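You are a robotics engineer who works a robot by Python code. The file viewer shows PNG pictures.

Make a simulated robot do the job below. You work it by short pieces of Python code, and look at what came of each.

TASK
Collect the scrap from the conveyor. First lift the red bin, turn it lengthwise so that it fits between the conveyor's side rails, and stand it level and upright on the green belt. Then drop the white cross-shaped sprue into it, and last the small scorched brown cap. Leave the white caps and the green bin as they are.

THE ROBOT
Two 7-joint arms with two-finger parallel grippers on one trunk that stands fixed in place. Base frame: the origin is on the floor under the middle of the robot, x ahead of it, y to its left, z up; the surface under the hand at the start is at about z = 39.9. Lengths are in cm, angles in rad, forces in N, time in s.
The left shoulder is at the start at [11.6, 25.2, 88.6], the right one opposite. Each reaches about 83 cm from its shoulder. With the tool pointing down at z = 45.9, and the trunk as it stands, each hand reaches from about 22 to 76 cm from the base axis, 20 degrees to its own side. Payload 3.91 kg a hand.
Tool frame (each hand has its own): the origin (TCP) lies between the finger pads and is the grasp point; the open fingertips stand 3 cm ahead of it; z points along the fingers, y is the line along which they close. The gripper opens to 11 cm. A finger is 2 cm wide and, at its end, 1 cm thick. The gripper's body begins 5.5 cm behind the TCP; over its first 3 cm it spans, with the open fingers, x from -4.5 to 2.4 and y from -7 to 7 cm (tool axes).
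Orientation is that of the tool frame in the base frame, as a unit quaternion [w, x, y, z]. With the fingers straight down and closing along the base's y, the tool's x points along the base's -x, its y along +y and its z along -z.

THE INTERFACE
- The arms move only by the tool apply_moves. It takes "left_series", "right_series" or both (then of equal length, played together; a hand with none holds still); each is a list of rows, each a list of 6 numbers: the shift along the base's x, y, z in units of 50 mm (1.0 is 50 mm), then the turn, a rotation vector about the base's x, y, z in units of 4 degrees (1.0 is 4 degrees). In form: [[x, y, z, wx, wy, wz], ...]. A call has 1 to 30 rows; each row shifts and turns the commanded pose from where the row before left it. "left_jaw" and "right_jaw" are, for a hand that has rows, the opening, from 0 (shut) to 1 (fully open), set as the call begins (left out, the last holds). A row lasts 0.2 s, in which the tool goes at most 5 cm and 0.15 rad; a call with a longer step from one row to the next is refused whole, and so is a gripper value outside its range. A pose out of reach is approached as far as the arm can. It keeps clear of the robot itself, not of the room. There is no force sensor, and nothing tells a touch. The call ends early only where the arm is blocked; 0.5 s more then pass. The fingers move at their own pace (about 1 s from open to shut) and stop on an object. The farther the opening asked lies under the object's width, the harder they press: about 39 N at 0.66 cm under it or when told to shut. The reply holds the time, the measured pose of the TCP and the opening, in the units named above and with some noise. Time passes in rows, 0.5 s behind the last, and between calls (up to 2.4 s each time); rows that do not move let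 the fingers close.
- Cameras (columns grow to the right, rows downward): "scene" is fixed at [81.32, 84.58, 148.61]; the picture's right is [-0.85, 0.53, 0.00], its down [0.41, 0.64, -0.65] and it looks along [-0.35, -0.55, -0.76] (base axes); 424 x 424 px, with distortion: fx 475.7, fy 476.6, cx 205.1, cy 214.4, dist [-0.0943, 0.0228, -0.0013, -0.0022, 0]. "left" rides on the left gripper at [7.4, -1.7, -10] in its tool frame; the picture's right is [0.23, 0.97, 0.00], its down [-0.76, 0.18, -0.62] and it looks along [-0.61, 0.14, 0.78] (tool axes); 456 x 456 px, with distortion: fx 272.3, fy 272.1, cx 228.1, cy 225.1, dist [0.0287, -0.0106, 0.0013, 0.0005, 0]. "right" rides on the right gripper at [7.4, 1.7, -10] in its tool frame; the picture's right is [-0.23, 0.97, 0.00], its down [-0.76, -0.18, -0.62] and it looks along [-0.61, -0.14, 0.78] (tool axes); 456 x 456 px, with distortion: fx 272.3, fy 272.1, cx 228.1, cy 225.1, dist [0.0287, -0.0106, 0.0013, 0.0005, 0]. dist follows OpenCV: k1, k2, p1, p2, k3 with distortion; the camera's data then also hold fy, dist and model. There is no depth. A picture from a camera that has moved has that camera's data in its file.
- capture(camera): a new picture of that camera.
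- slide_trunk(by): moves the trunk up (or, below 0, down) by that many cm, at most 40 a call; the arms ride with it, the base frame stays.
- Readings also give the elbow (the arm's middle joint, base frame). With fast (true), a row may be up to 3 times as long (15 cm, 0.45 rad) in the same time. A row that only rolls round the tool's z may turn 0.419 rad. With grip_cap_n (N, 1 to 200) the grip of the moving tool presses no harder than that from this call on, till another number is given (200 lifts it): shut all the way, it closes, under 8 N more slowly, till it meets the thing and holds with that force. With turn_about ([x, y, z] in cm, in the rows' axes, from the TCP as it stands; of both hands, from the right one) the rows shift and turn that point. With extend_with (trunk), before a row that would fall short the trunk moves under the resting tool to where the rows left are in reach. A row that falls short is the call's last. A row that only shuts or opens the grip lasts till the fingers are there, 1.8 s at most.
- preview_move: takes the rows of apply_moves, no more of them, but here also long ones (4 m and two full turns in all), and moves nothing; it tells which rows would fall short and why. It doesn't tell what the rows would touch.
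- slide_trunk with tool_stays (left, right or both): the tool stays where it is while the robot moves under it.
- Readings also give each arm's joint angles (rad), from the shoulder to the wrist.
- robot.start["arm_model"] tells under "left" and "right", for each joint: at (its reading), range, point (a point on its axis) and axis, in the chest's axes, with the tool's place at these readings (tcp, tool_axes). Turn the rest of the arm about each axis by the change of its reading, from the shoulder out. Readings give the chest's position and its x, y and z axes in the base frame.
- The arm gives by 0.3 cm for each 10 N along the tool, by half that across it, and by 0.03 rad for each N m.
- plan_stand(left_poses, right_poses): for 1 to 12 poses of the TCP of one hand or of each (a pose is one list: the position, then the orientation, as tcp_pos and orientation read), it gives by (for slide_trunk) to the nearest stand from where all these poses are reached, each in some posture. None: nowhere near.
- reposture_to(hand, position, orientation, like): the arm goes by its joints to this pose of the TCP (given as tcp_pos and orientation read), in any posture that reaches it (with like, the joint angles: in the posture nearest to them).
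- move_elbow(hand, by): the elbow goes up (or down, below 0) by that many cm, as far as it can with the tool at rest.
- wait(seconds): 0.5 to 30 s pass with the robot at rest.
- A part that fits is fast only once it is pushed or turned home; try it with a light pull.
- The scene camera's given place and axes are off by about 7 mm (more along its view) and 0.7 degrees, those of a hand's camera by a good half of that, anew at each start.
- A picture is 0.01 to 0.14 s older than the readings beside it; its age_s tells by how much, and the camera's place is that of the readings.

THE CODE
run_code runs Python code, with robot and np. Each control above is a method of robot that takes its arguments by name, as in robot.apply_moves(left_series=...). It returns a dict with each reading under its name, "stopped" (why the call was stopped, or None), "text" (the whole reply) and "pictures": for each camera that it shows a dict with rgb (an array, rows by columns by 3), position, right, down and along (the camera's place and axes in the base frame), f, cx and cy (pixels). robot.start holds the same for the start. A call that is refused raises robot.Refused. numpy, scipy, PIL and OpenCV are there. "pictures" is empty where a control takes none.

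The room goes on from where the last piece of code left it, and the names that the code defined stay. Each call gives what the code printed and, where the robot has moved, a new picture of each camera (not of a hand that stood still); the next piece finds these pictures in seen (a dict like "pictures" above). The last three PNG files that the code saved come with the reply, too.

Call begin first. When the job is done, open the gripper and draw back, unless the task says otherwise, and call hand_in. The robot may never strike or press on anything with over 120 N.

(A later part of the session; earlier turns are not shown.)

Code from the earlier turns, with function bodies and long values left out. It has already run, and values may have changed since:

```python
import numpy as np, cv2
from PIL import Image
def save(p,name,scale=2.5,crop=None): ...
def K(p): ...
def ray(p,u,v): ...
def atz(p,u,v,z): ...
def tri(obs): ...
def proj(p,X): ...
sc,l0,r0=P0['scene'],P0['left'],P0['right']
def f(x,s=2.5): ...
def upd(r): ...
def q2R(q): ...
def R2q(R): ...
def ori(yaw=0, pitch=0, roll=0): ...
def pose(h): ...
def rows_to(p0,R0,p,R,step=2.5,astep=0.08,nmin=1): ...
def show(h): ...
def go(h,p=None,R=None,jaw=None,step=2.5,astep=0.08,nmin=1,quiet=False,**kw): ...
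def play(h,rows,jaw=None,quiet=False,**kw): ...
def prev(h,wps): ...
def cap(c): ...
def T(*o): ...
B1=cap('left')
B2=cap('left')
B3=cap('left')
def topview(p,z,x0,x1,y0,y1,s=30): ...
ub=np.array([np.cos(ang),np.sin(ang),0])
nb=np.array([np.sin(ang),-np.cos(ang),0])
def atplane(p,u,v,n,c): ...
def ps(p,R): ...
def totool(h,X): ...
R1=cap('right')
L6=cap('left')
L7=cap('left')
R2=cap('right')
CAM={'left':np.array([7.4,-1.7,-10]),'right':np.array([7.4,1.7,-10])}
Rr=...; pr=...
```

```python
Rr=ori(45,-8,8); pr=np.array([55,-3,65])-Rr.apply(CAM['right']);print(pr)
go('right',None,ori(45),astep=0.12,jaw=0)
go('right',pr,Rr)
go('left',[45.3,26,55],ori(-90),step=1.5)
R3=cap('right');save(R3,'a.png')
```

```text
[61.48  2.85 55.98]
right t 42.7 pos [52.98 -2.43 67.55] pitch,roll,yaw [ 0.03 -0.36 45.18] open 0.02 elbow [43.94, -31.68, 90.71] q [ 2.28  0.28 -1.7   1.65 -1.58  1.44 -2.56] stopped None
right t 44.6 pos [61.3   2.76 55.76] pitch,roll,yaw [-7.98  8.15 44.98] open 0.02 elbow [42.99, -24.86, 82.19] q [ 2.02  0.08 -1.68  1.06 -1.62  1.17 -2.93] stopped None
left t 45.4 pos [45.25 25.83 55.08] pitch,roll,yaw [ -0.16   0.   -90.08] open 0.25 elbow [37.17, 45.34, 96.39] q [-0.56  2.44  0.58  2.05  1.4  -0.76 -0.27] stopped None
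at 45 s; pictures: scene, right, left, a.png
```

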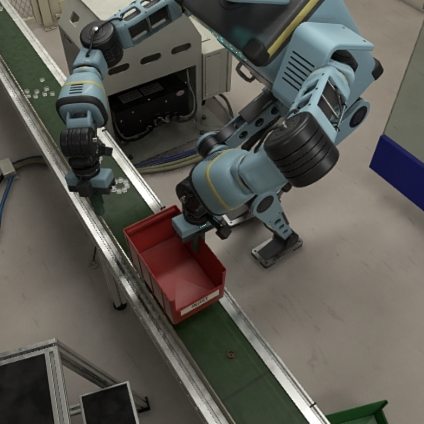

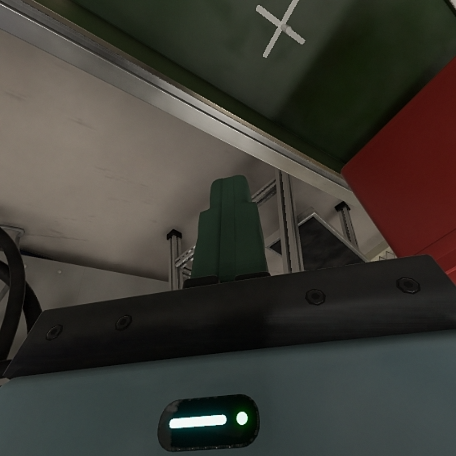

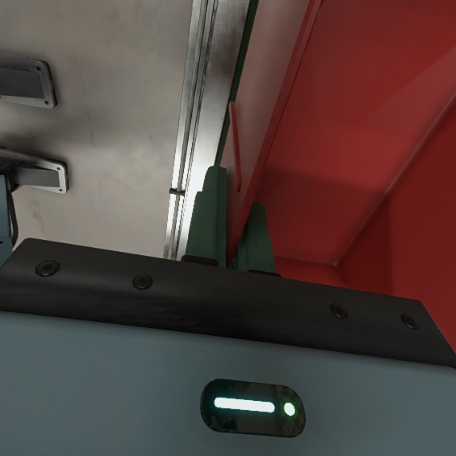

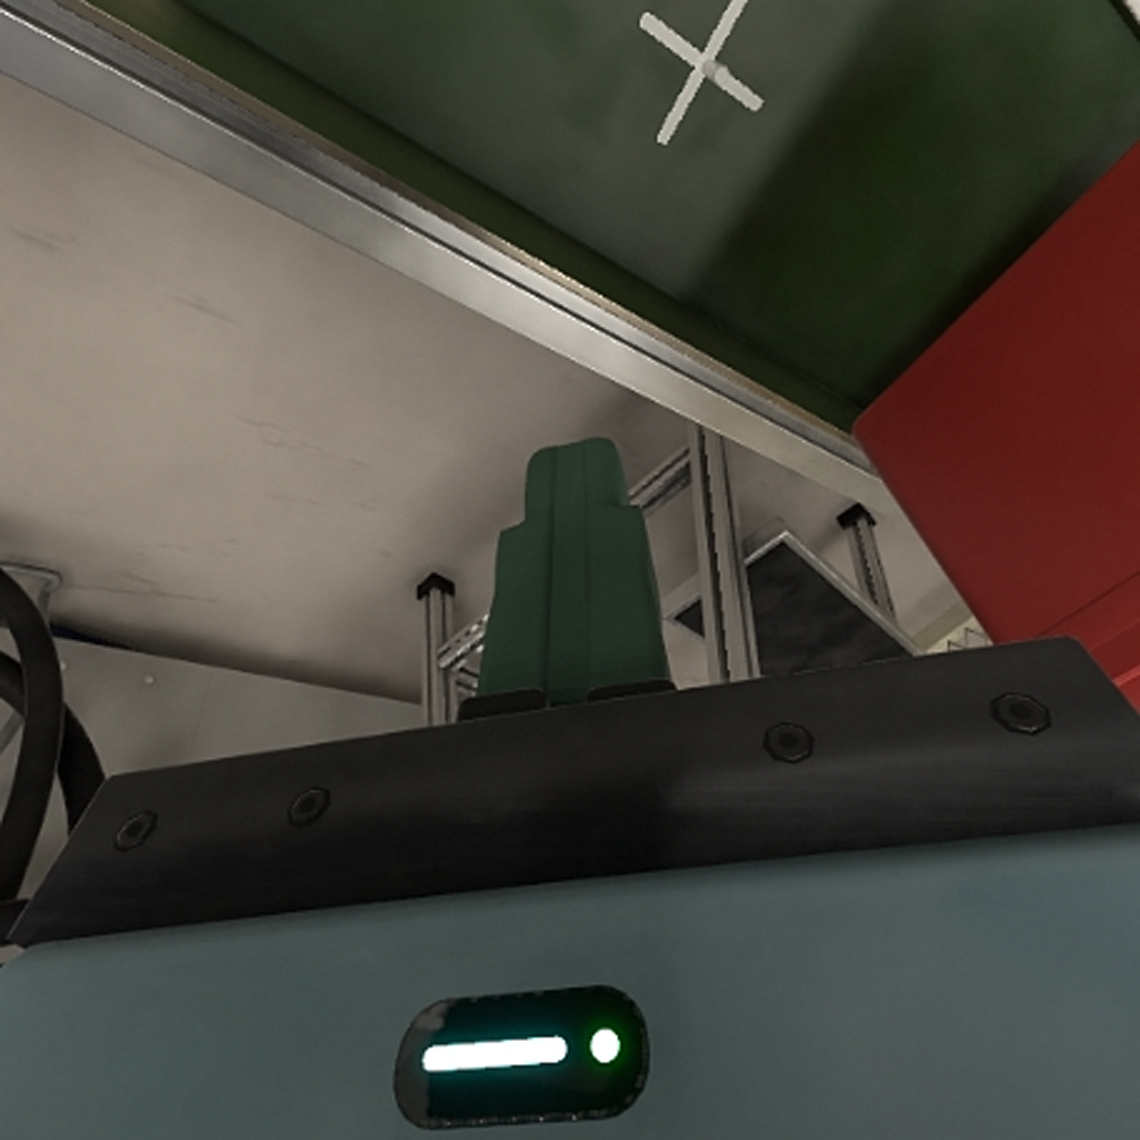

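```python
g=lambda x:f(x,2)
for nm,p,uv in (('L6',L6,[(683,533),(911,201),(470,204),(522,5)]),('L7',L7,[(673,527),(911,187),(464,203),(517,5)])):
    print(nm,p['position'],[ (round(float(X@ub),2),round(float(X@nb),2)) for X in [atz(p,g(u),g(v),0.3) for u,v in uv]])
print('corner',atplane(R3,f(853),f(428),np.array([0,1.,0]),15.6),atz(R3,f(853),f(428),45.8))
print('tri',tri([(R3,f(853),f(428))]+[(R3,f(853),f(429))]) if 0 else '')
ims=[topview(p,39.9,40,68,-4,16,s=30)[::2] for p in (r0,R1,R2,R3)]
im=np.vstack(ims).copy()
for x in range(40,68):
    u=(x-40)*30
    for k in range(4):
        cv2.line(im,(u,k*300),(u,k*300+12),(255,255,0),1)
        if x%2==0: cv2.putText(im,str(x),(u-8,k*300+26),0,0.4,(255,255,0),1)
Image.fromarray(im).save('c.png')
for p in (r0,R1,R2,R3): print(p['position'])
L9=cap('left');save(L9,'a.png',4,(150,0,340,270))
```

```text
L6 [ 9.17 50.19 18.94] [(20.5, 50.02), (36.13, 49.7), (32.99, 36.12), (38.03, 36.27)]
L7 [ 9.18 50.12 18.83] [(20.5, 49.76), (36.35, 49.84), (32.9, 36.22), (37.91, 36.45)]
corner [59.4  15.6  46.43] [59.56 16.23 45.8 ]
tri 
[41.93  5.03 80.62]
[41.99  4.9  70.68]
[48.85 -8.84 77.59]
[54.79 -2.98 65.15]
at 45 s; pictures: c.png, a.png
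```

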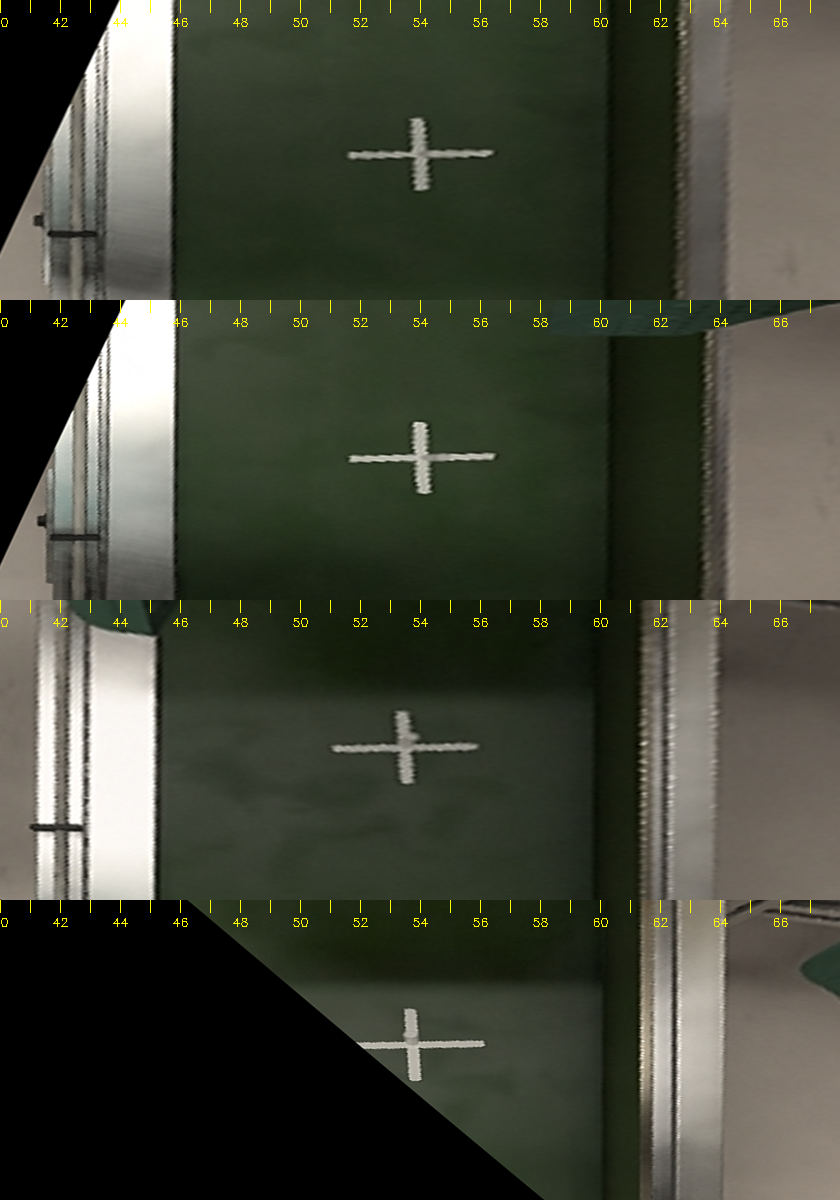

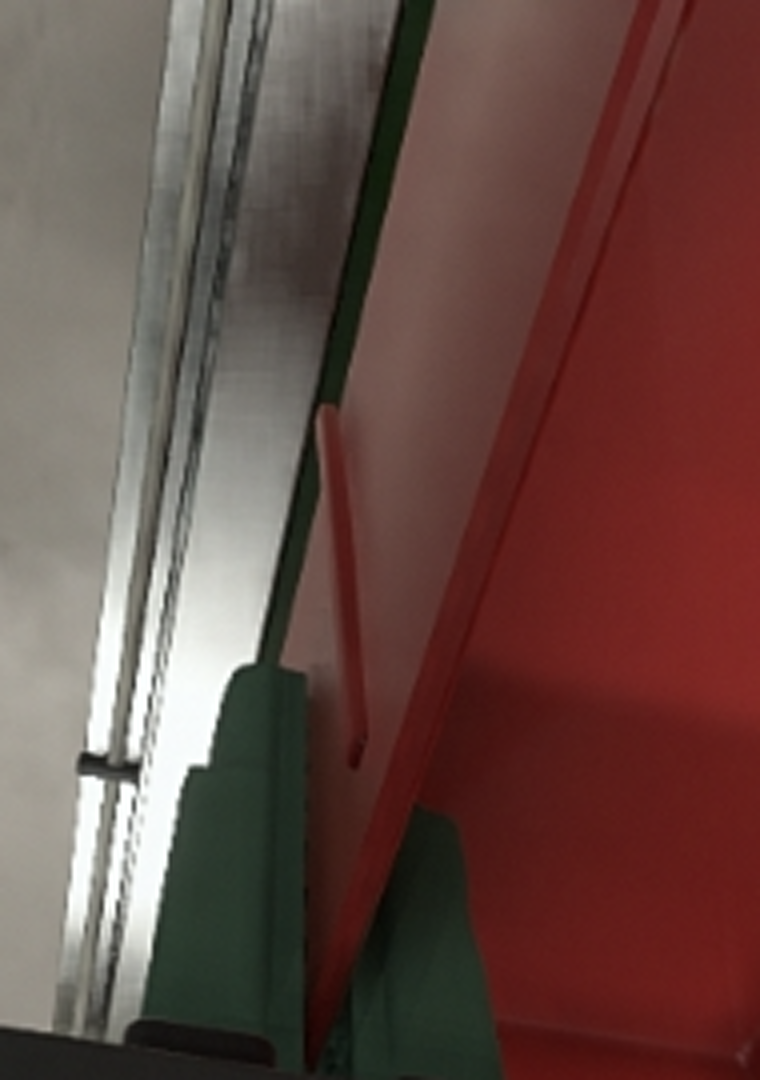

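```python
h4=lambda u,v:(f(u,4)+150,f(v,4))
zb=pose('left')[0][2]-9.05
print('rail',[atz(L9,*h4(u,v),39.9) for u,v in[(402,0),(314,400),(257,660)]])
print('bin',[atz(L9,*h4(u,v),zb) for u,v in[(436,0),(345,390),(280,660)]],'rib',atz(L9,*h4(318,410),zb))
print('rim',[atz(L9,*h4(u,v),zb+12) for u,v in[(641,0),(497,440),(310,1030)]])
for p in (B1,B3):
    pass
# far rail direction from the earlier views
print([atz(B2,g(u),g(v),43.7) for u,v in[(447,0),(407,250),(360,518)]])
print([atz(B3,g(u),g(v),39.9) for u,v in[(509,0),(448,275),(392,525)]])
RP=ori(-90,0,1.1)
go('left',[45.35,26,52.0],RP,step=0.8)
R4=cap('right');save(R4,'b.png',5,(260,80,456,260))
L10=cap('left');save(L10,'a.png',4,(150,0,340,270))
```

```text
rail [array([45.05, 33.92, 39.9 ]), array([45.01, 27.18, 39.9 ]), array([44.99, 20.94, 39.9 ])]
bin [array([45.15, 33.87, 46.03]), array([45.14, 28.93, 46.03]), array([45.09, 24.05, 46.03])] rib [44.78 28.54 46.03]
rim [array([45.19, 33.73, 58.03]), array([45.18, 31.62, 58.03]), array([45.2 , 26.36, 58.03])]
[array([59.99, 43.41, 43.7 ]), array([60.13, 35.94, 43.7 ]), array([60.21, 20.95, 43.7 ])]
[array([45.14, 44.2 , 39.9 ]), array([45.16, 34.16, 39.9 ]), array([45.16, 16.93, 39.9 ])]
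left t 47.2 pos [45.44 26.07 51.94] pitch,roll,yaw [  0.08   0.89 -90.  ] open 0.25 elbow [37.05, 46.4, 92.58] q [-0.69  2.4   0.68  2.01  1.28 -0.82 -0.24] stopped None
at 47 s; pictures: scene, left, b.png, a.png
```

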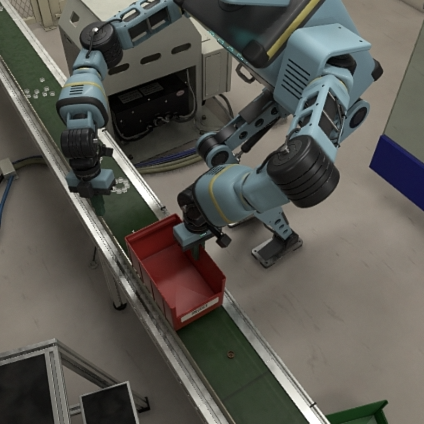

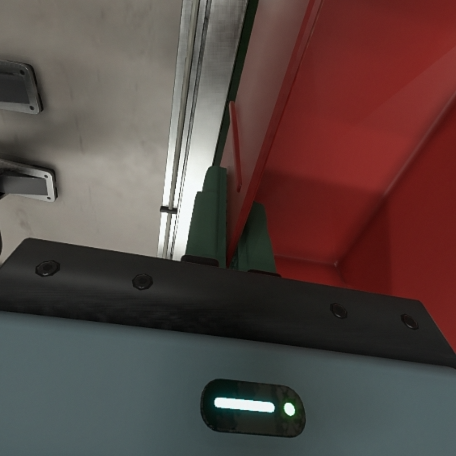

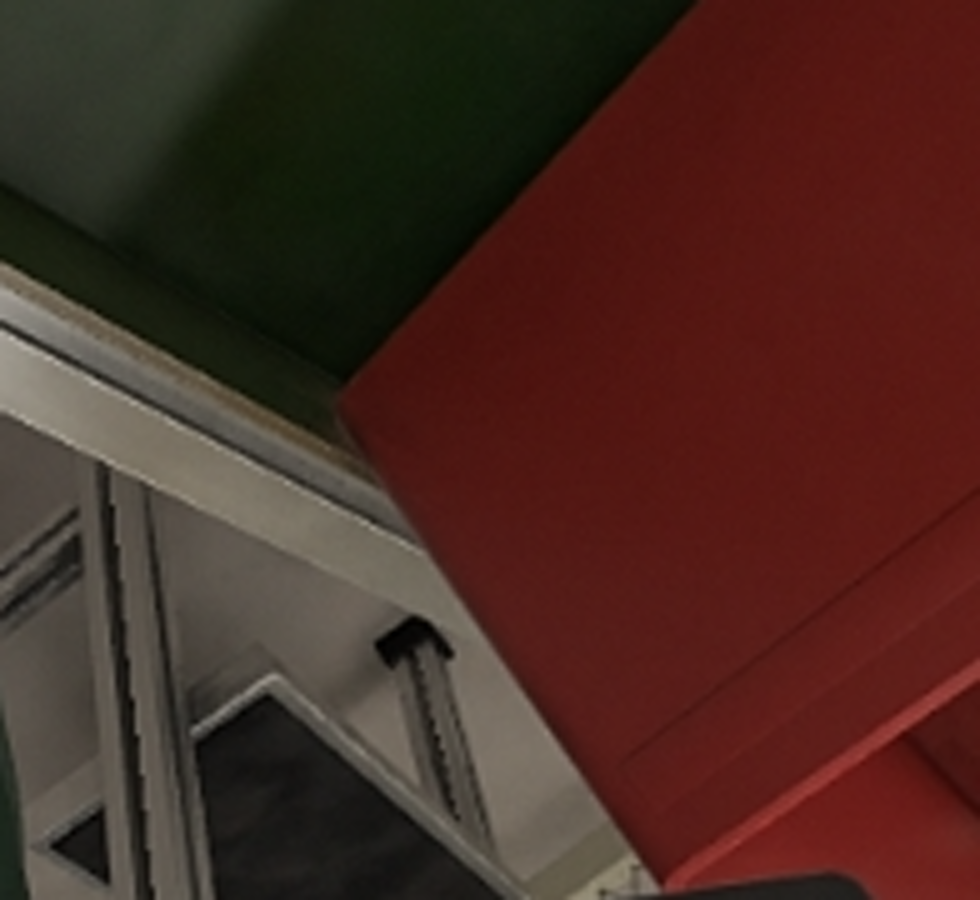

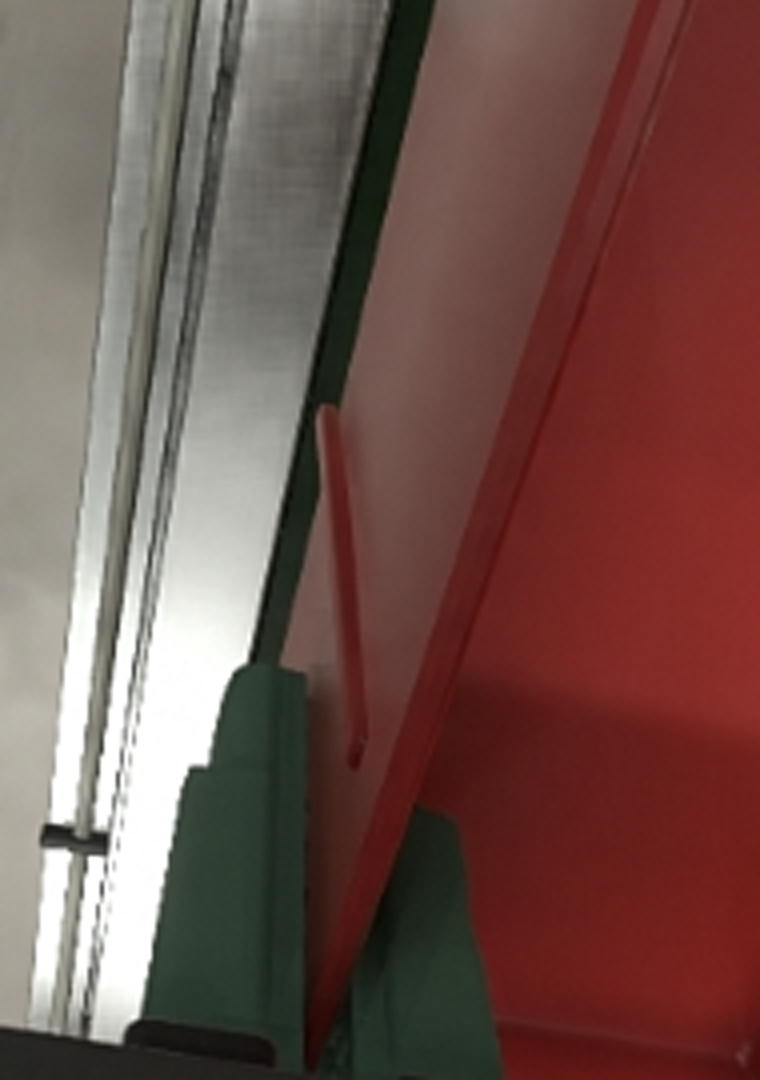

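```python
zb=pose('left')[0][2]-9.05
print('rail',[atz(L10,*h4(u,v),39.9) for u,v in[(392,0),(305,400),(251,660)]])
print('bin',[atz(L10,*h4(u,v),zb) for u,v in[(436,0),(345,390),(280,660)]],'rib',atz(L10,*h4(318,410),zb))
print('corner',atz(R4,f(335,5)+260,f(403,5)+80,zb),atplane(R4,f(335,5)+260,f(403,5)+80,np.array([0,1.,0]),16))
play('left',[[0.0,0,-0.09,0,0,0]]*4)
R5=cap('right');save(R5,'b.png',5,(260,60,456,240))
L11=cap('left');save(L11,'a.png',4,(150,0,340,270))
```

```text
rail [array([45.19, 33.81, 39.9 ]), array([45.16, 27.91, 39.9 ]), array([45.19, 22.46, 39.9 ])]
bin [array([45.56, 33.87, 42.89]), array([45.56, 28.93, 42.89]), array([45.53, 24.05, 42.89])] rib [45.21 28.54 42.89]
corner [59.98 16.06 42.89] [59.97 16.   42.96]
left t 48.4 pos [45.37 26.01 50.24] pitch,roll,yaw [  0.08   1.05 -90.  ] open 0.25 elbow [37.35, 46.07, 91.3] q [-0.74  2.42  0.68  1.98  1.25 -0.79 -0.22] stopped None
at 48 s; pictures: scene, left, b.png, a.png
```

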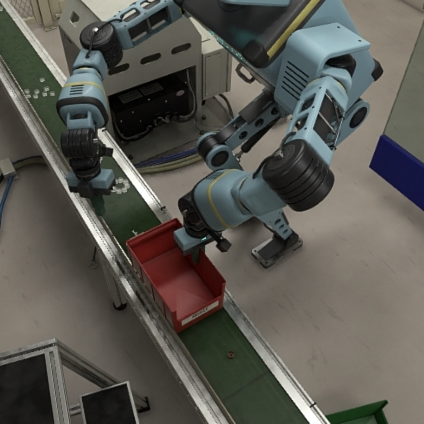

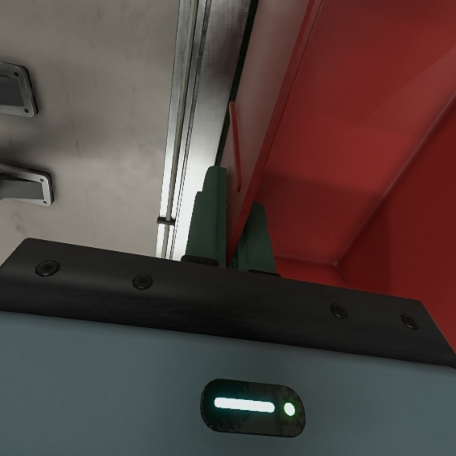

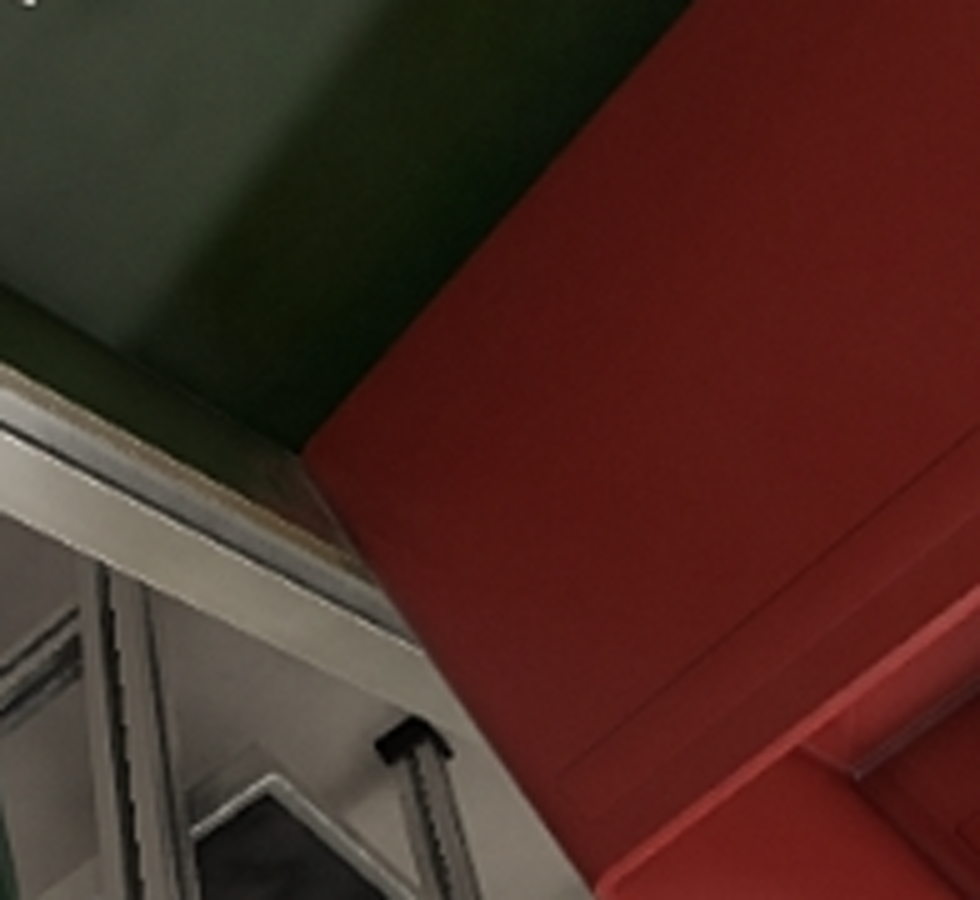

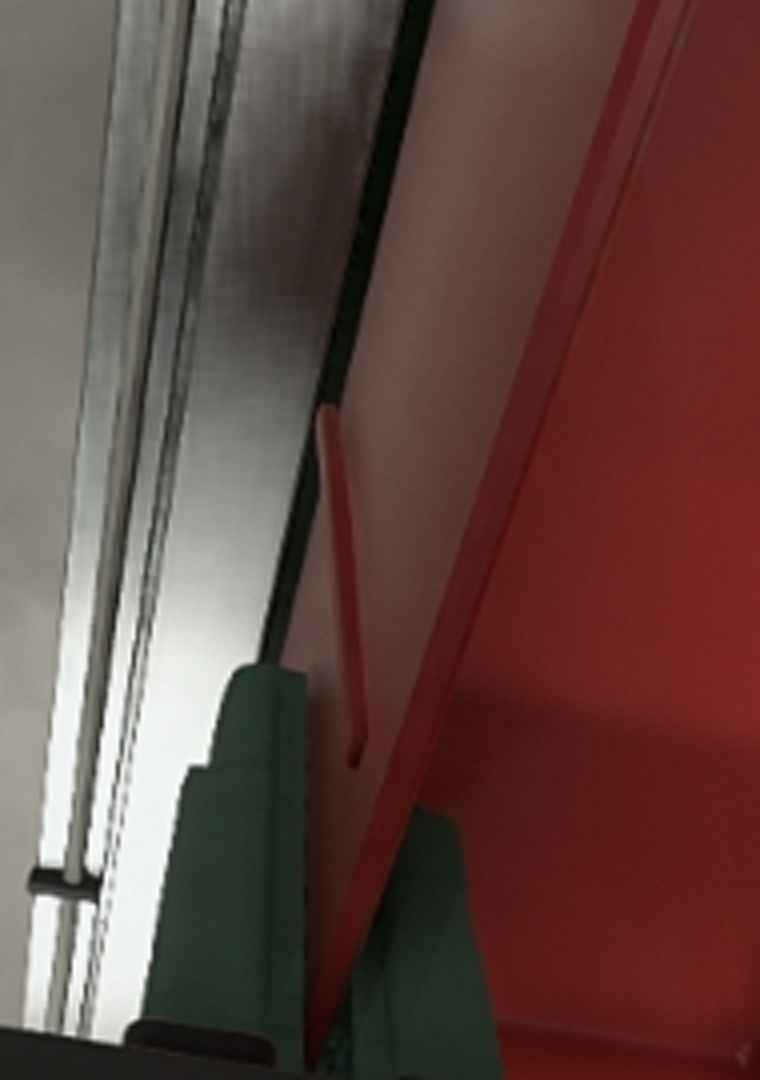

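```python
play('left',[[0.024,0,-0.08,0,0,0]]+[[0]*6])
frames=[]
for i in range(4):
    play('left',[[0,0,-0.06,0,0,0]]+[[0]*6])
    frames.append((cap('left'),cap('right')))
def crop(p,c,s): 
    return cv2.resize(np.ascontiguousarray(p['rgb'][c[1]:c[3],c[0]:c[2]]),None,fx=s,fy=s,interpolation=cv2.INTER_CUBIC)
def gam(im,gm=0.6): return (255*(im/255.)**gm).astype(np.uint8)
Image.fromarray(gam(np.hstack([crop(a,(190,0,270,230),4) for a,b in frames]))).save('a.png')
Image.fromarray(gam(np.hstack([crop(b,(290,110,360,190),5) for a,b in frames]))).save('b.png')
```

```text
left t 48.9 pos [45.41 25.9  49.79] pitch,roll,yaw [  0.16   0.97 -90.16] open 0.25 elbow [37.21, 45.59, 91.02] q [-0.75  2.42  0.67  1.97  1.25 -0.78 -0.22] stopped None
left t 49.4 pos [45.5  25.93 49.49] pitch,roll,yaw [  0.08   0.89 -90.16] open 0.25 elbow [37.76, 45.86, 91.18] q [-0.76  2.43  0.67  1.96  1.24 -0.78 -0.22] stopped None
left t 50.0 pos [45.38 25.92 49.12] pitch,roll,yaw [  0.     0.97 -90.16] open 0.25 elbow [37.56, 46.0, 90.35] q [-0.76  2.43  0.67  1.96  1.24 -0.78 -0.21] stopped None
left t 50.4 pos [45.4  26.01 48.93] pitch,roll,yaw [  0.08   1.22 -90.16] open 0.25 elbow [37.73, 45.85, 90.61] q [-0.77  2.43  0.67  1.96  1.22 -0.77 -0.21] stopped None
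left t 51.0 pos [45.39 26.01 48.88] pitch,roll,yaw [  0.     1.46 -90.08] open 0.25 elbow [37.73, 45.85, 90.61] q [-0.77  2.43  0.67  1.96  1.22 -0.77 -0.2 ] stopped None
at 51 s; pictures: scene, left, a.png, b.png
```

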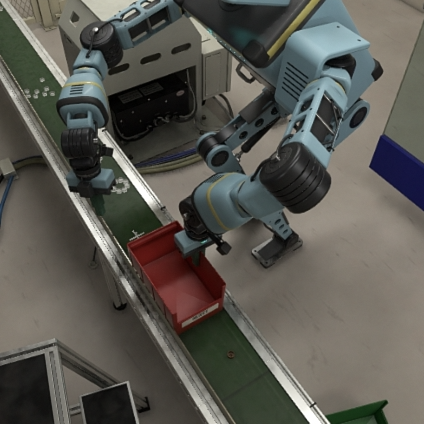

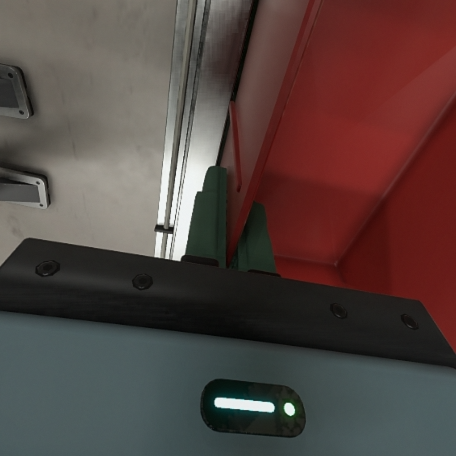

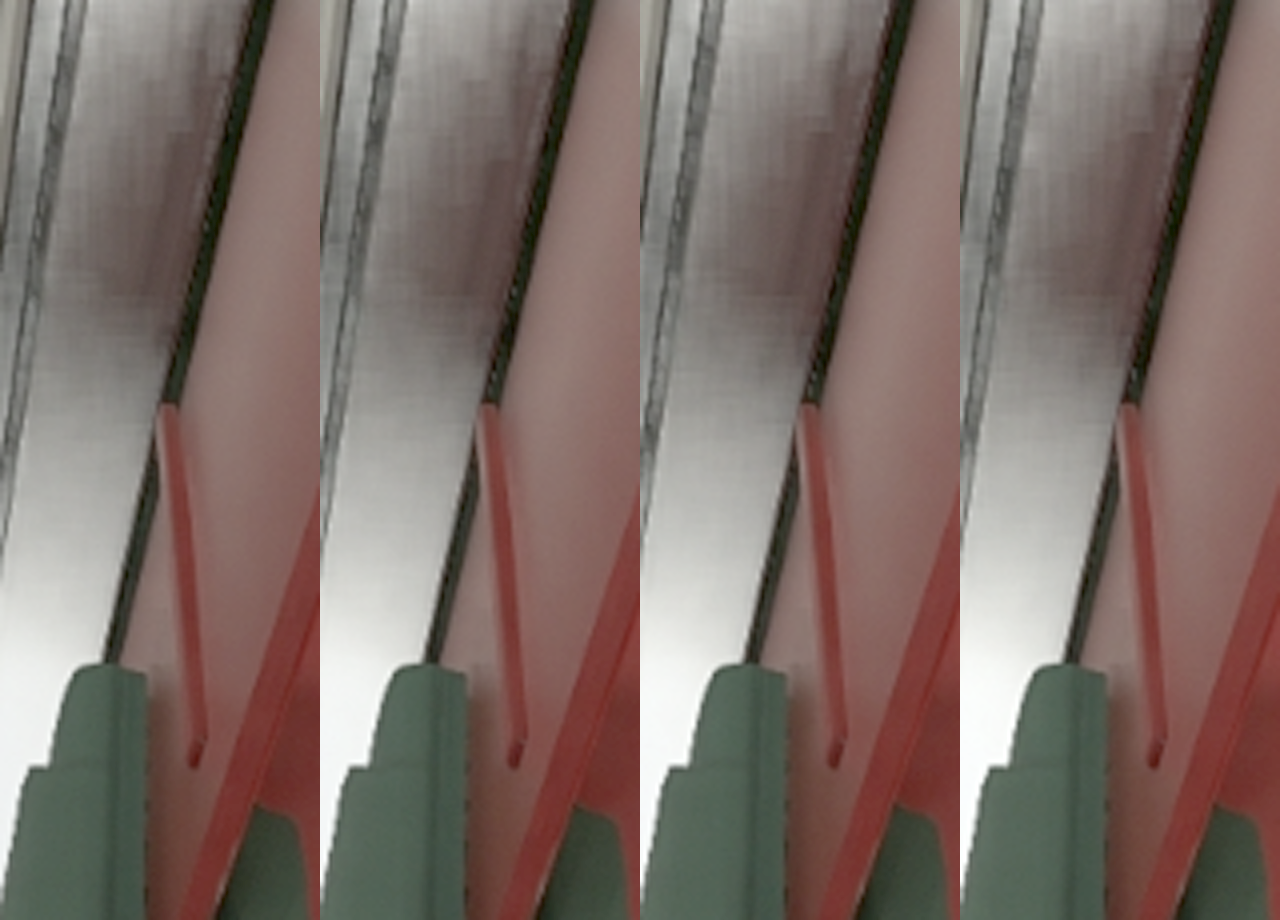

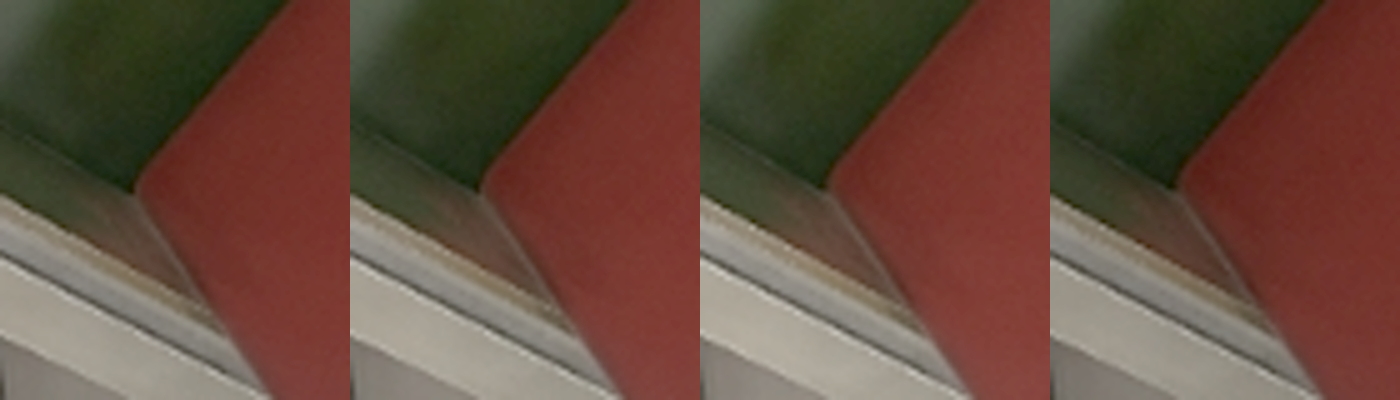

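```python
play('left',[[0,0,0.03,0,0,0]]+[[0]*6]*3,jaw=0.3)
La=cap('left');Ra=cap('right')
play('left',[[0,0,0.3,0,0,0]]*8)
Lb=cap('left');Rb=cap('right')
Image.fromarray(gam(np.hstack([crop(a,(170,0,290,260),4) for a in (La,Lb)]))).save('a.png')
Image.fromarray(gam(np.hstack([crop(b,(290,60,456,260),3) for b in (frames[-1][1],Ra,Rb)]))).save('b.png')
```

```text
left t 51.9 pos [45.62 26.04 48.64] pitch,roll,yaw [  0.     1.46 -90.  ] open 3.29 elbow [37.57, 45.52, 90.31] q [-0.78  2.43  0.67  1.94  1.23 -0.77 -0.21] stopped None
left t 53.9 pos [45.64 26.08 60.73] pitch,roll,yaw [  0.     1.46 -90.  ] open 3.29 elbow [34.31, 48.52, 97.79] q [-0.46  2.31  0.7   2.15  1.46 -0.94 -0.33] stopped None
at 54 s; pictures: scene, left, a.png, b.png
```

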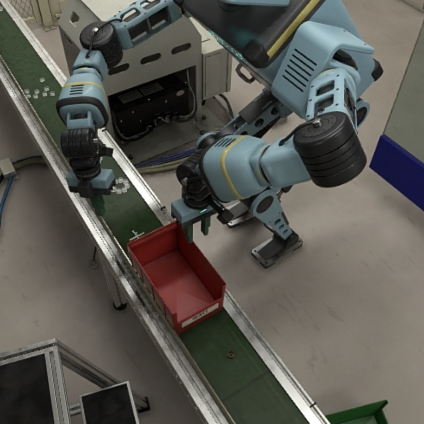

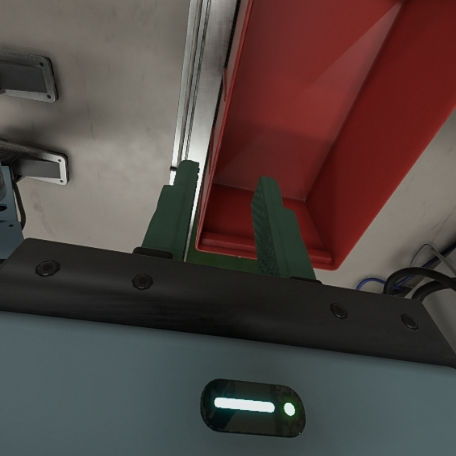

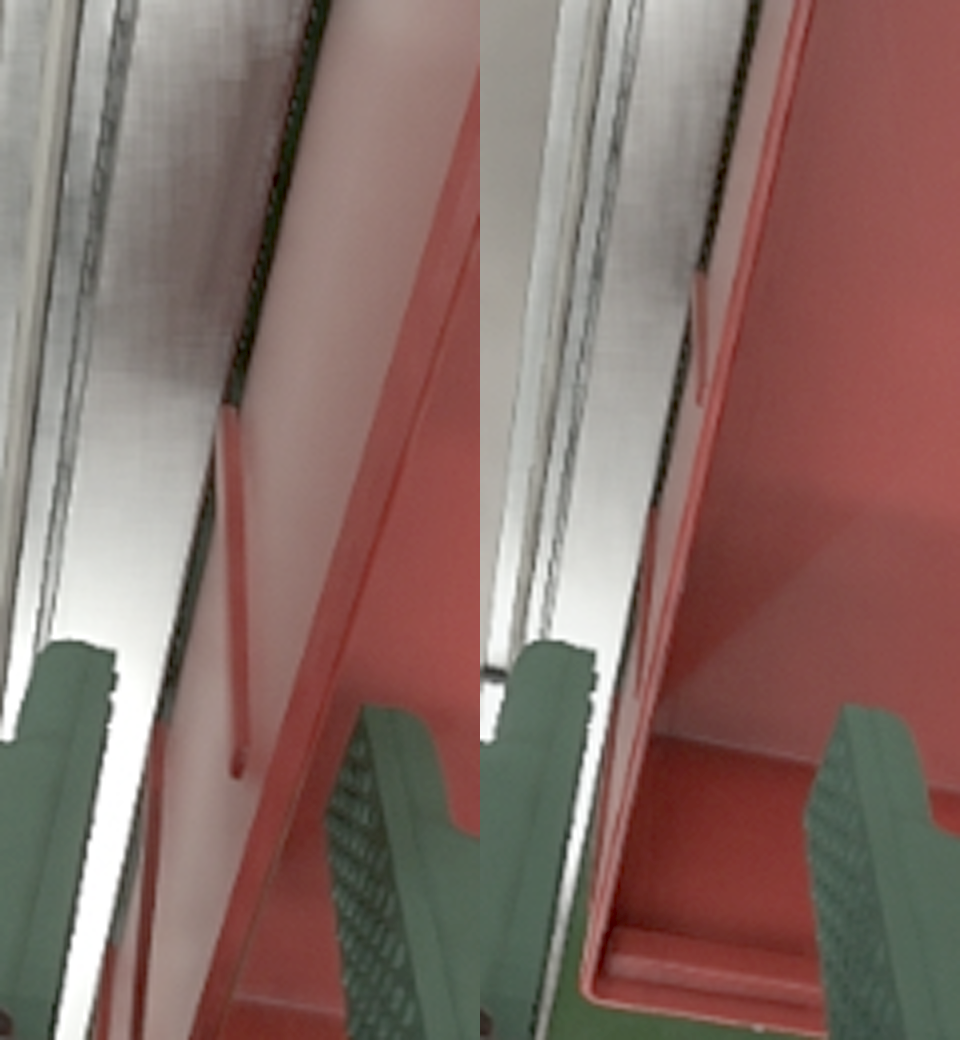

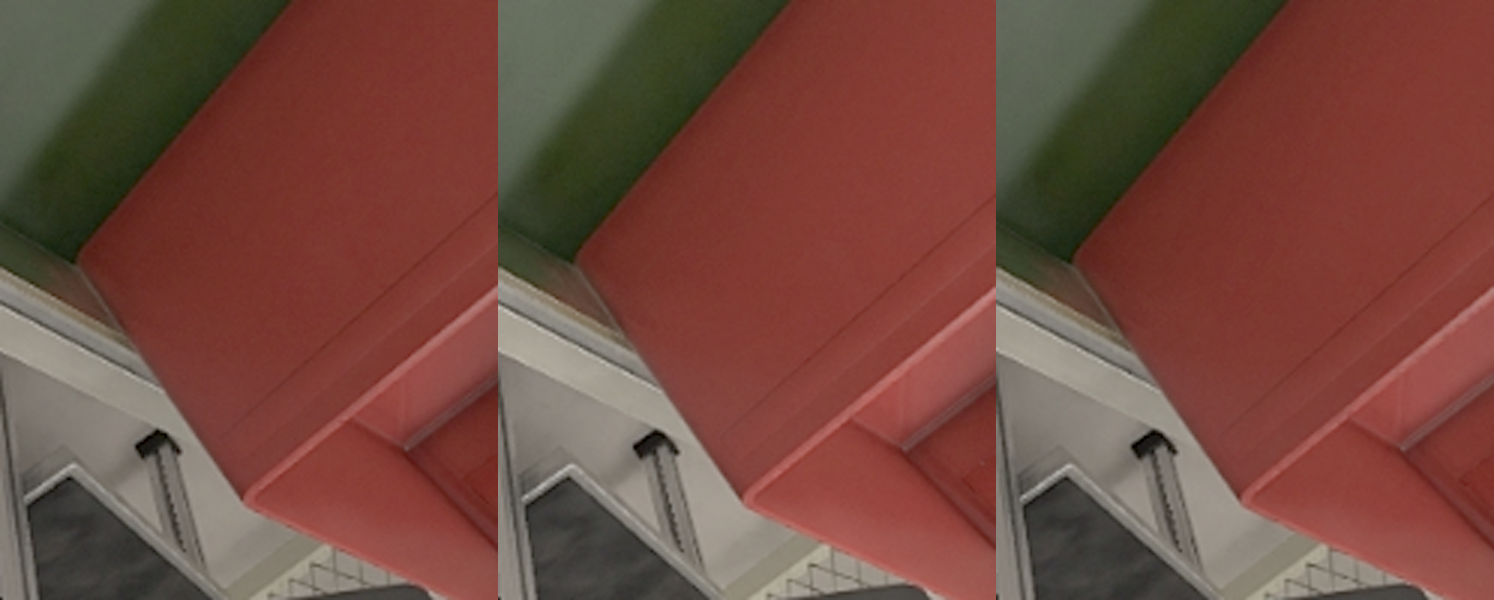

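```python
go('left',[46,44,68],ori(-90),jaw=1.0)
V1=cap('left');save(V1,'a.png')
go('left',[62,44,66],ori(-90,0,-15))
V2=cap('left');save(V2,'b.png')
go('left',[53,52,58],ori(-90))
V3=cap('left');save(V3,'c.png')
```

```text
left t 55.9 pos [45.81 43.83 67.82] pitch,roll,yaw [  0.    -0.32 -90.  ] open 10.97 elbow [19.34, 57.35, 95.38] q [-0.07  1.8   0.57  2.    1.63 -1.29 -1.01] stopped None
left t 58.4 pos [62.11 44.   66.15] pitch,roll,yaw [  0.   -14.63 -90.  ] open 10.97 elbow [37.88, 44.69, 94.83] q [-0.61  2.46  0.77  0.99  2.15 -1.43 -1.47] stopped None
left t 60.1 pos [52.76 51.85 58.13] pitch,roll,yaw [  0.     0.   -90.24] open 10.97 elbow [26.92, 54.17, 93.8] q [-0.5   2.02  0.62  1.48  1.82 -0.97 -1.37] stopped None
at 60 s; pictures: scene, left, a.png, b.png, c.png
```

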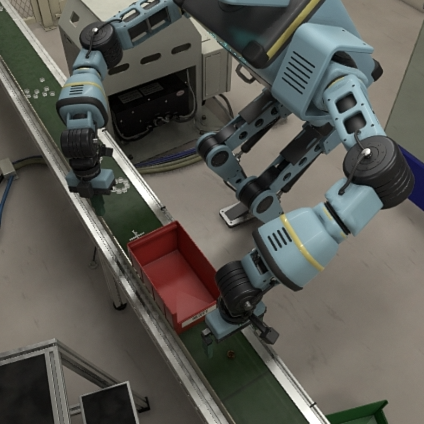

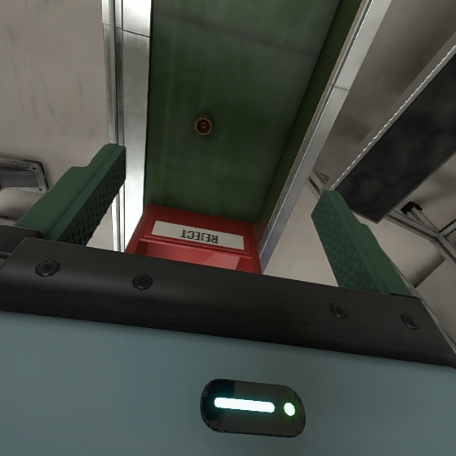

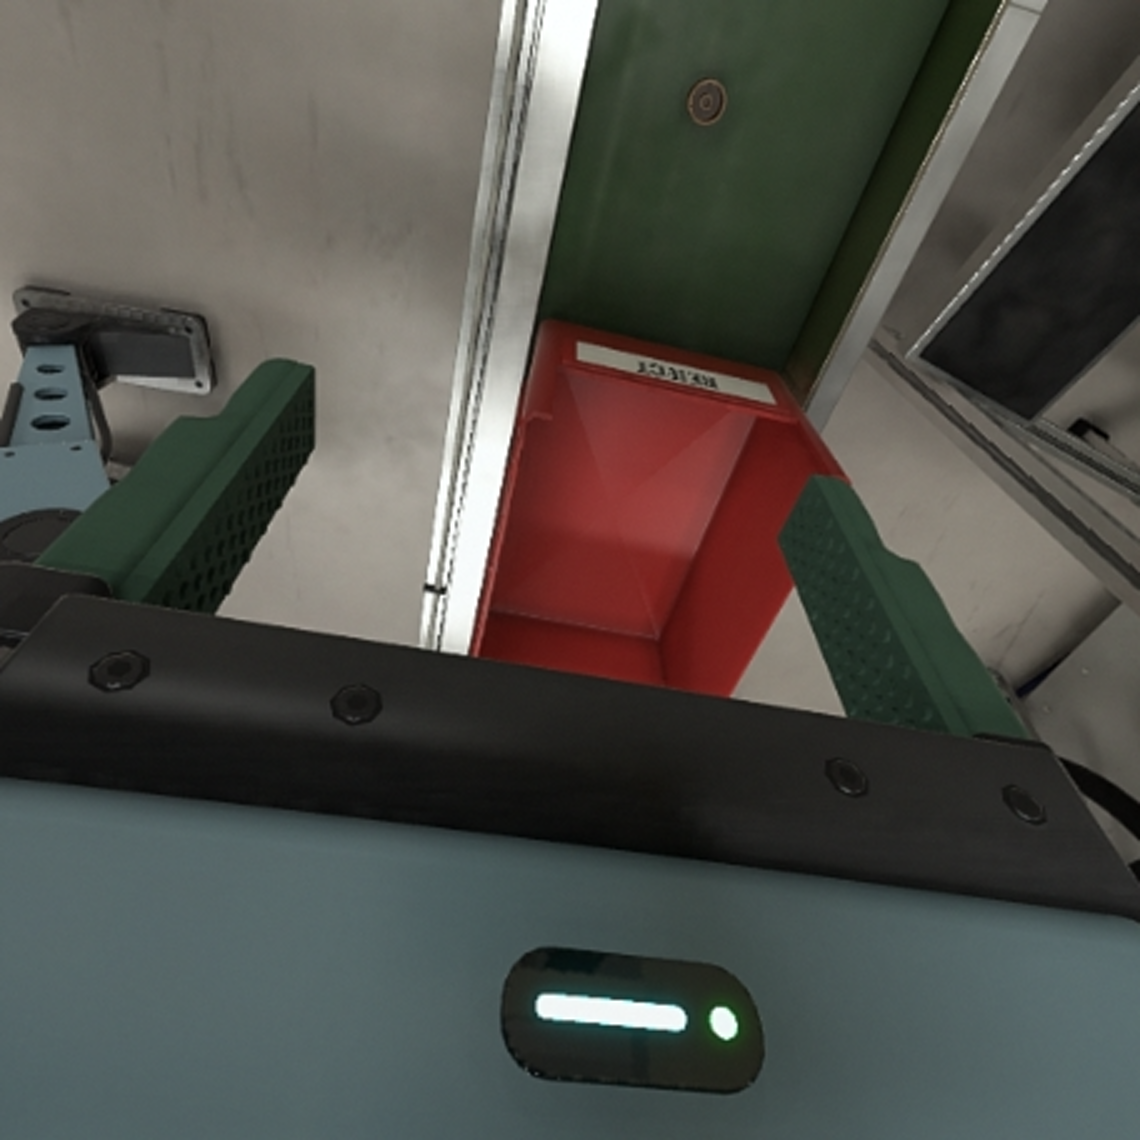

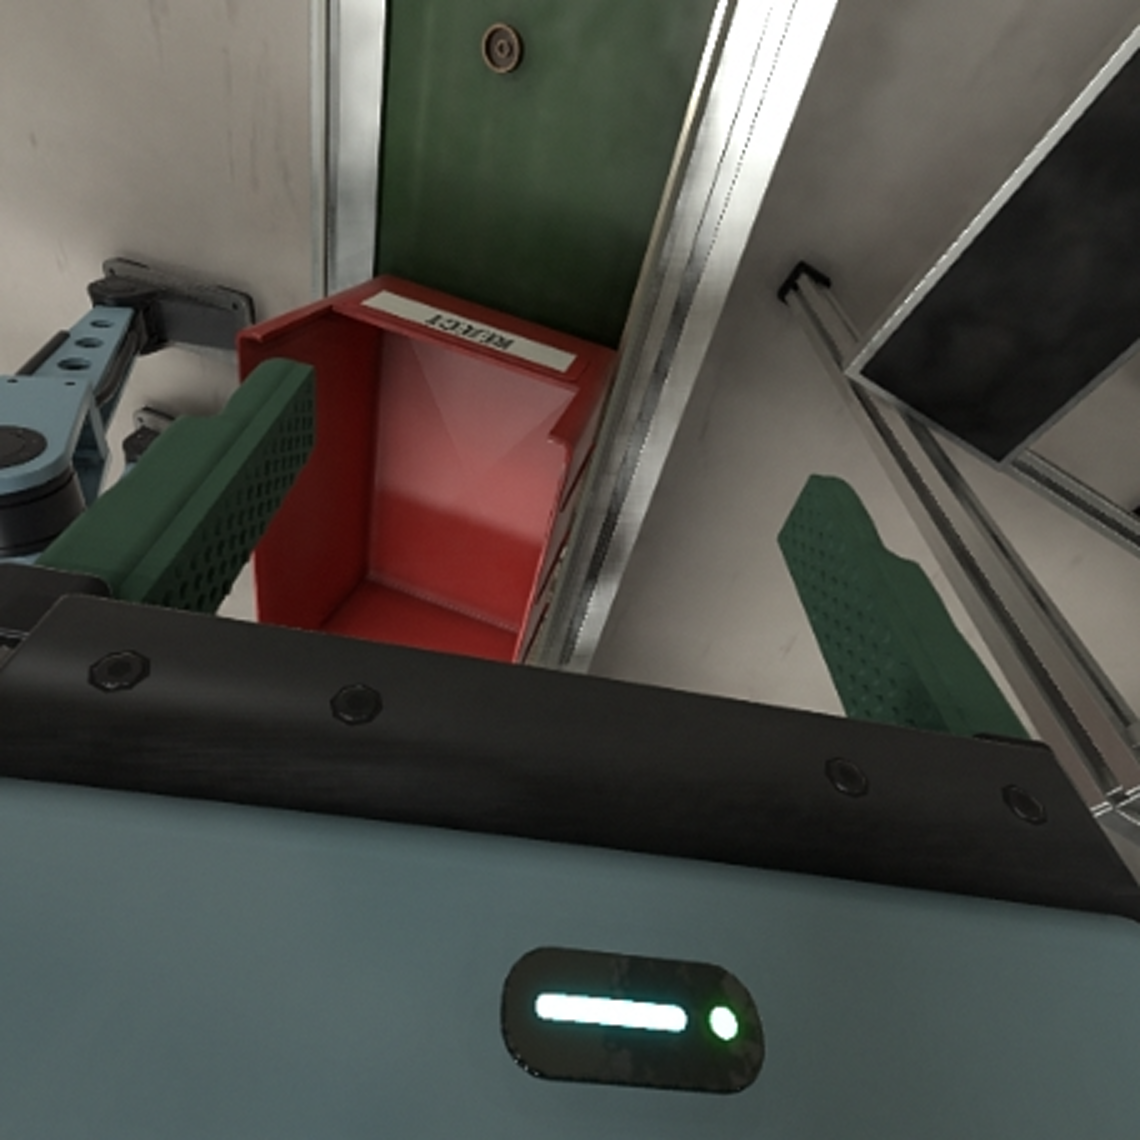

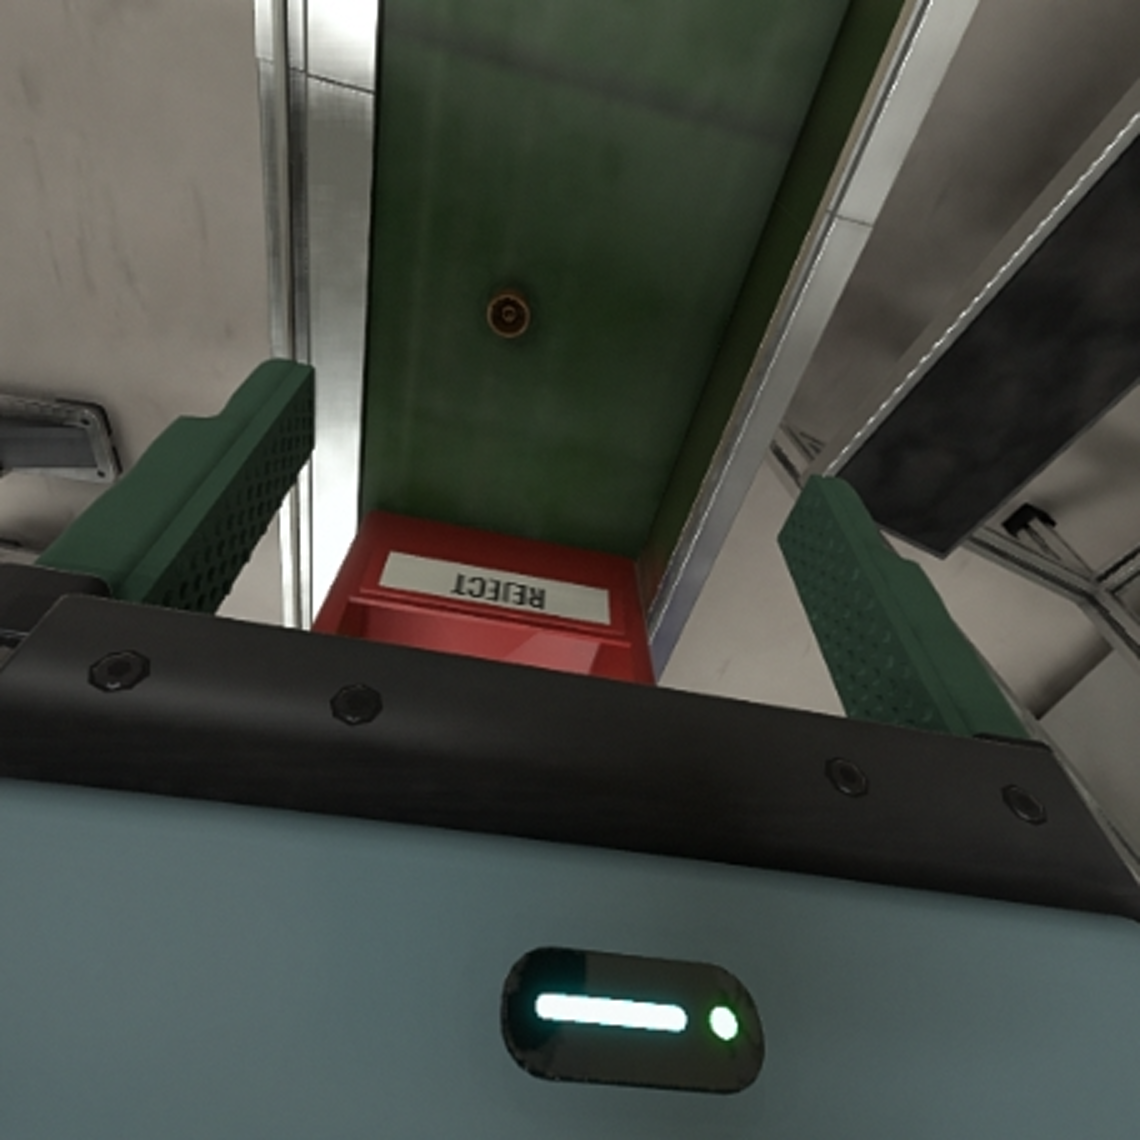

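```python
print('label near lo/hi, far lo/hi')
T((V1,577,341),(V2,385,290),(V3,390,551))
T((V1,577,361),(V2,361,304),(V3,378,585))
T((V1,764,384),(V2,577,356),(V3,608,590))
T((V1,777,405),(V2,565,372),(V3,610,625))
print('cap')
capX=T((V1,707,102),(V2,501,47),(V3,508,315))
print('cap rim', [atz(V3,f(u),f(v),capX[2]) for u,v in[(486,314),(531,316),(508,293),(508,337)]])
Image.fromarray(gam(np.hstack([crop(V1,(262,20,304,62),8),crop(V2,(180,0,222,42),8),crop(V3,(182,104,224,146),8)]))).save('a.png')
print('sprue')
save(R3,'b.png',10,(245,0,320,70))
```

```text
label near lo/hi, far lo/hi
[47.36 38.79 43.24] [0.1  0.08 0.09]
[47.34 38.71 45.63] [0.11 0.09 0.12]
[57.73 38.67 43.11] [0.08 0.07 0.12]
[57.76 38.72 45.66] [0.09 0.07 0.08]
cap
[50.81 49.73 40.59] [0.09 0.07 0.08]
cap rim [array([50.01, 49.62, 40.59]), array([51.77, 49.95, 40.59]), array([50.73, 50.62, 40.59]), array([51.02, 48.91, 40.59])]
sprue
at 60 s; pictures: a.png, b.png
```

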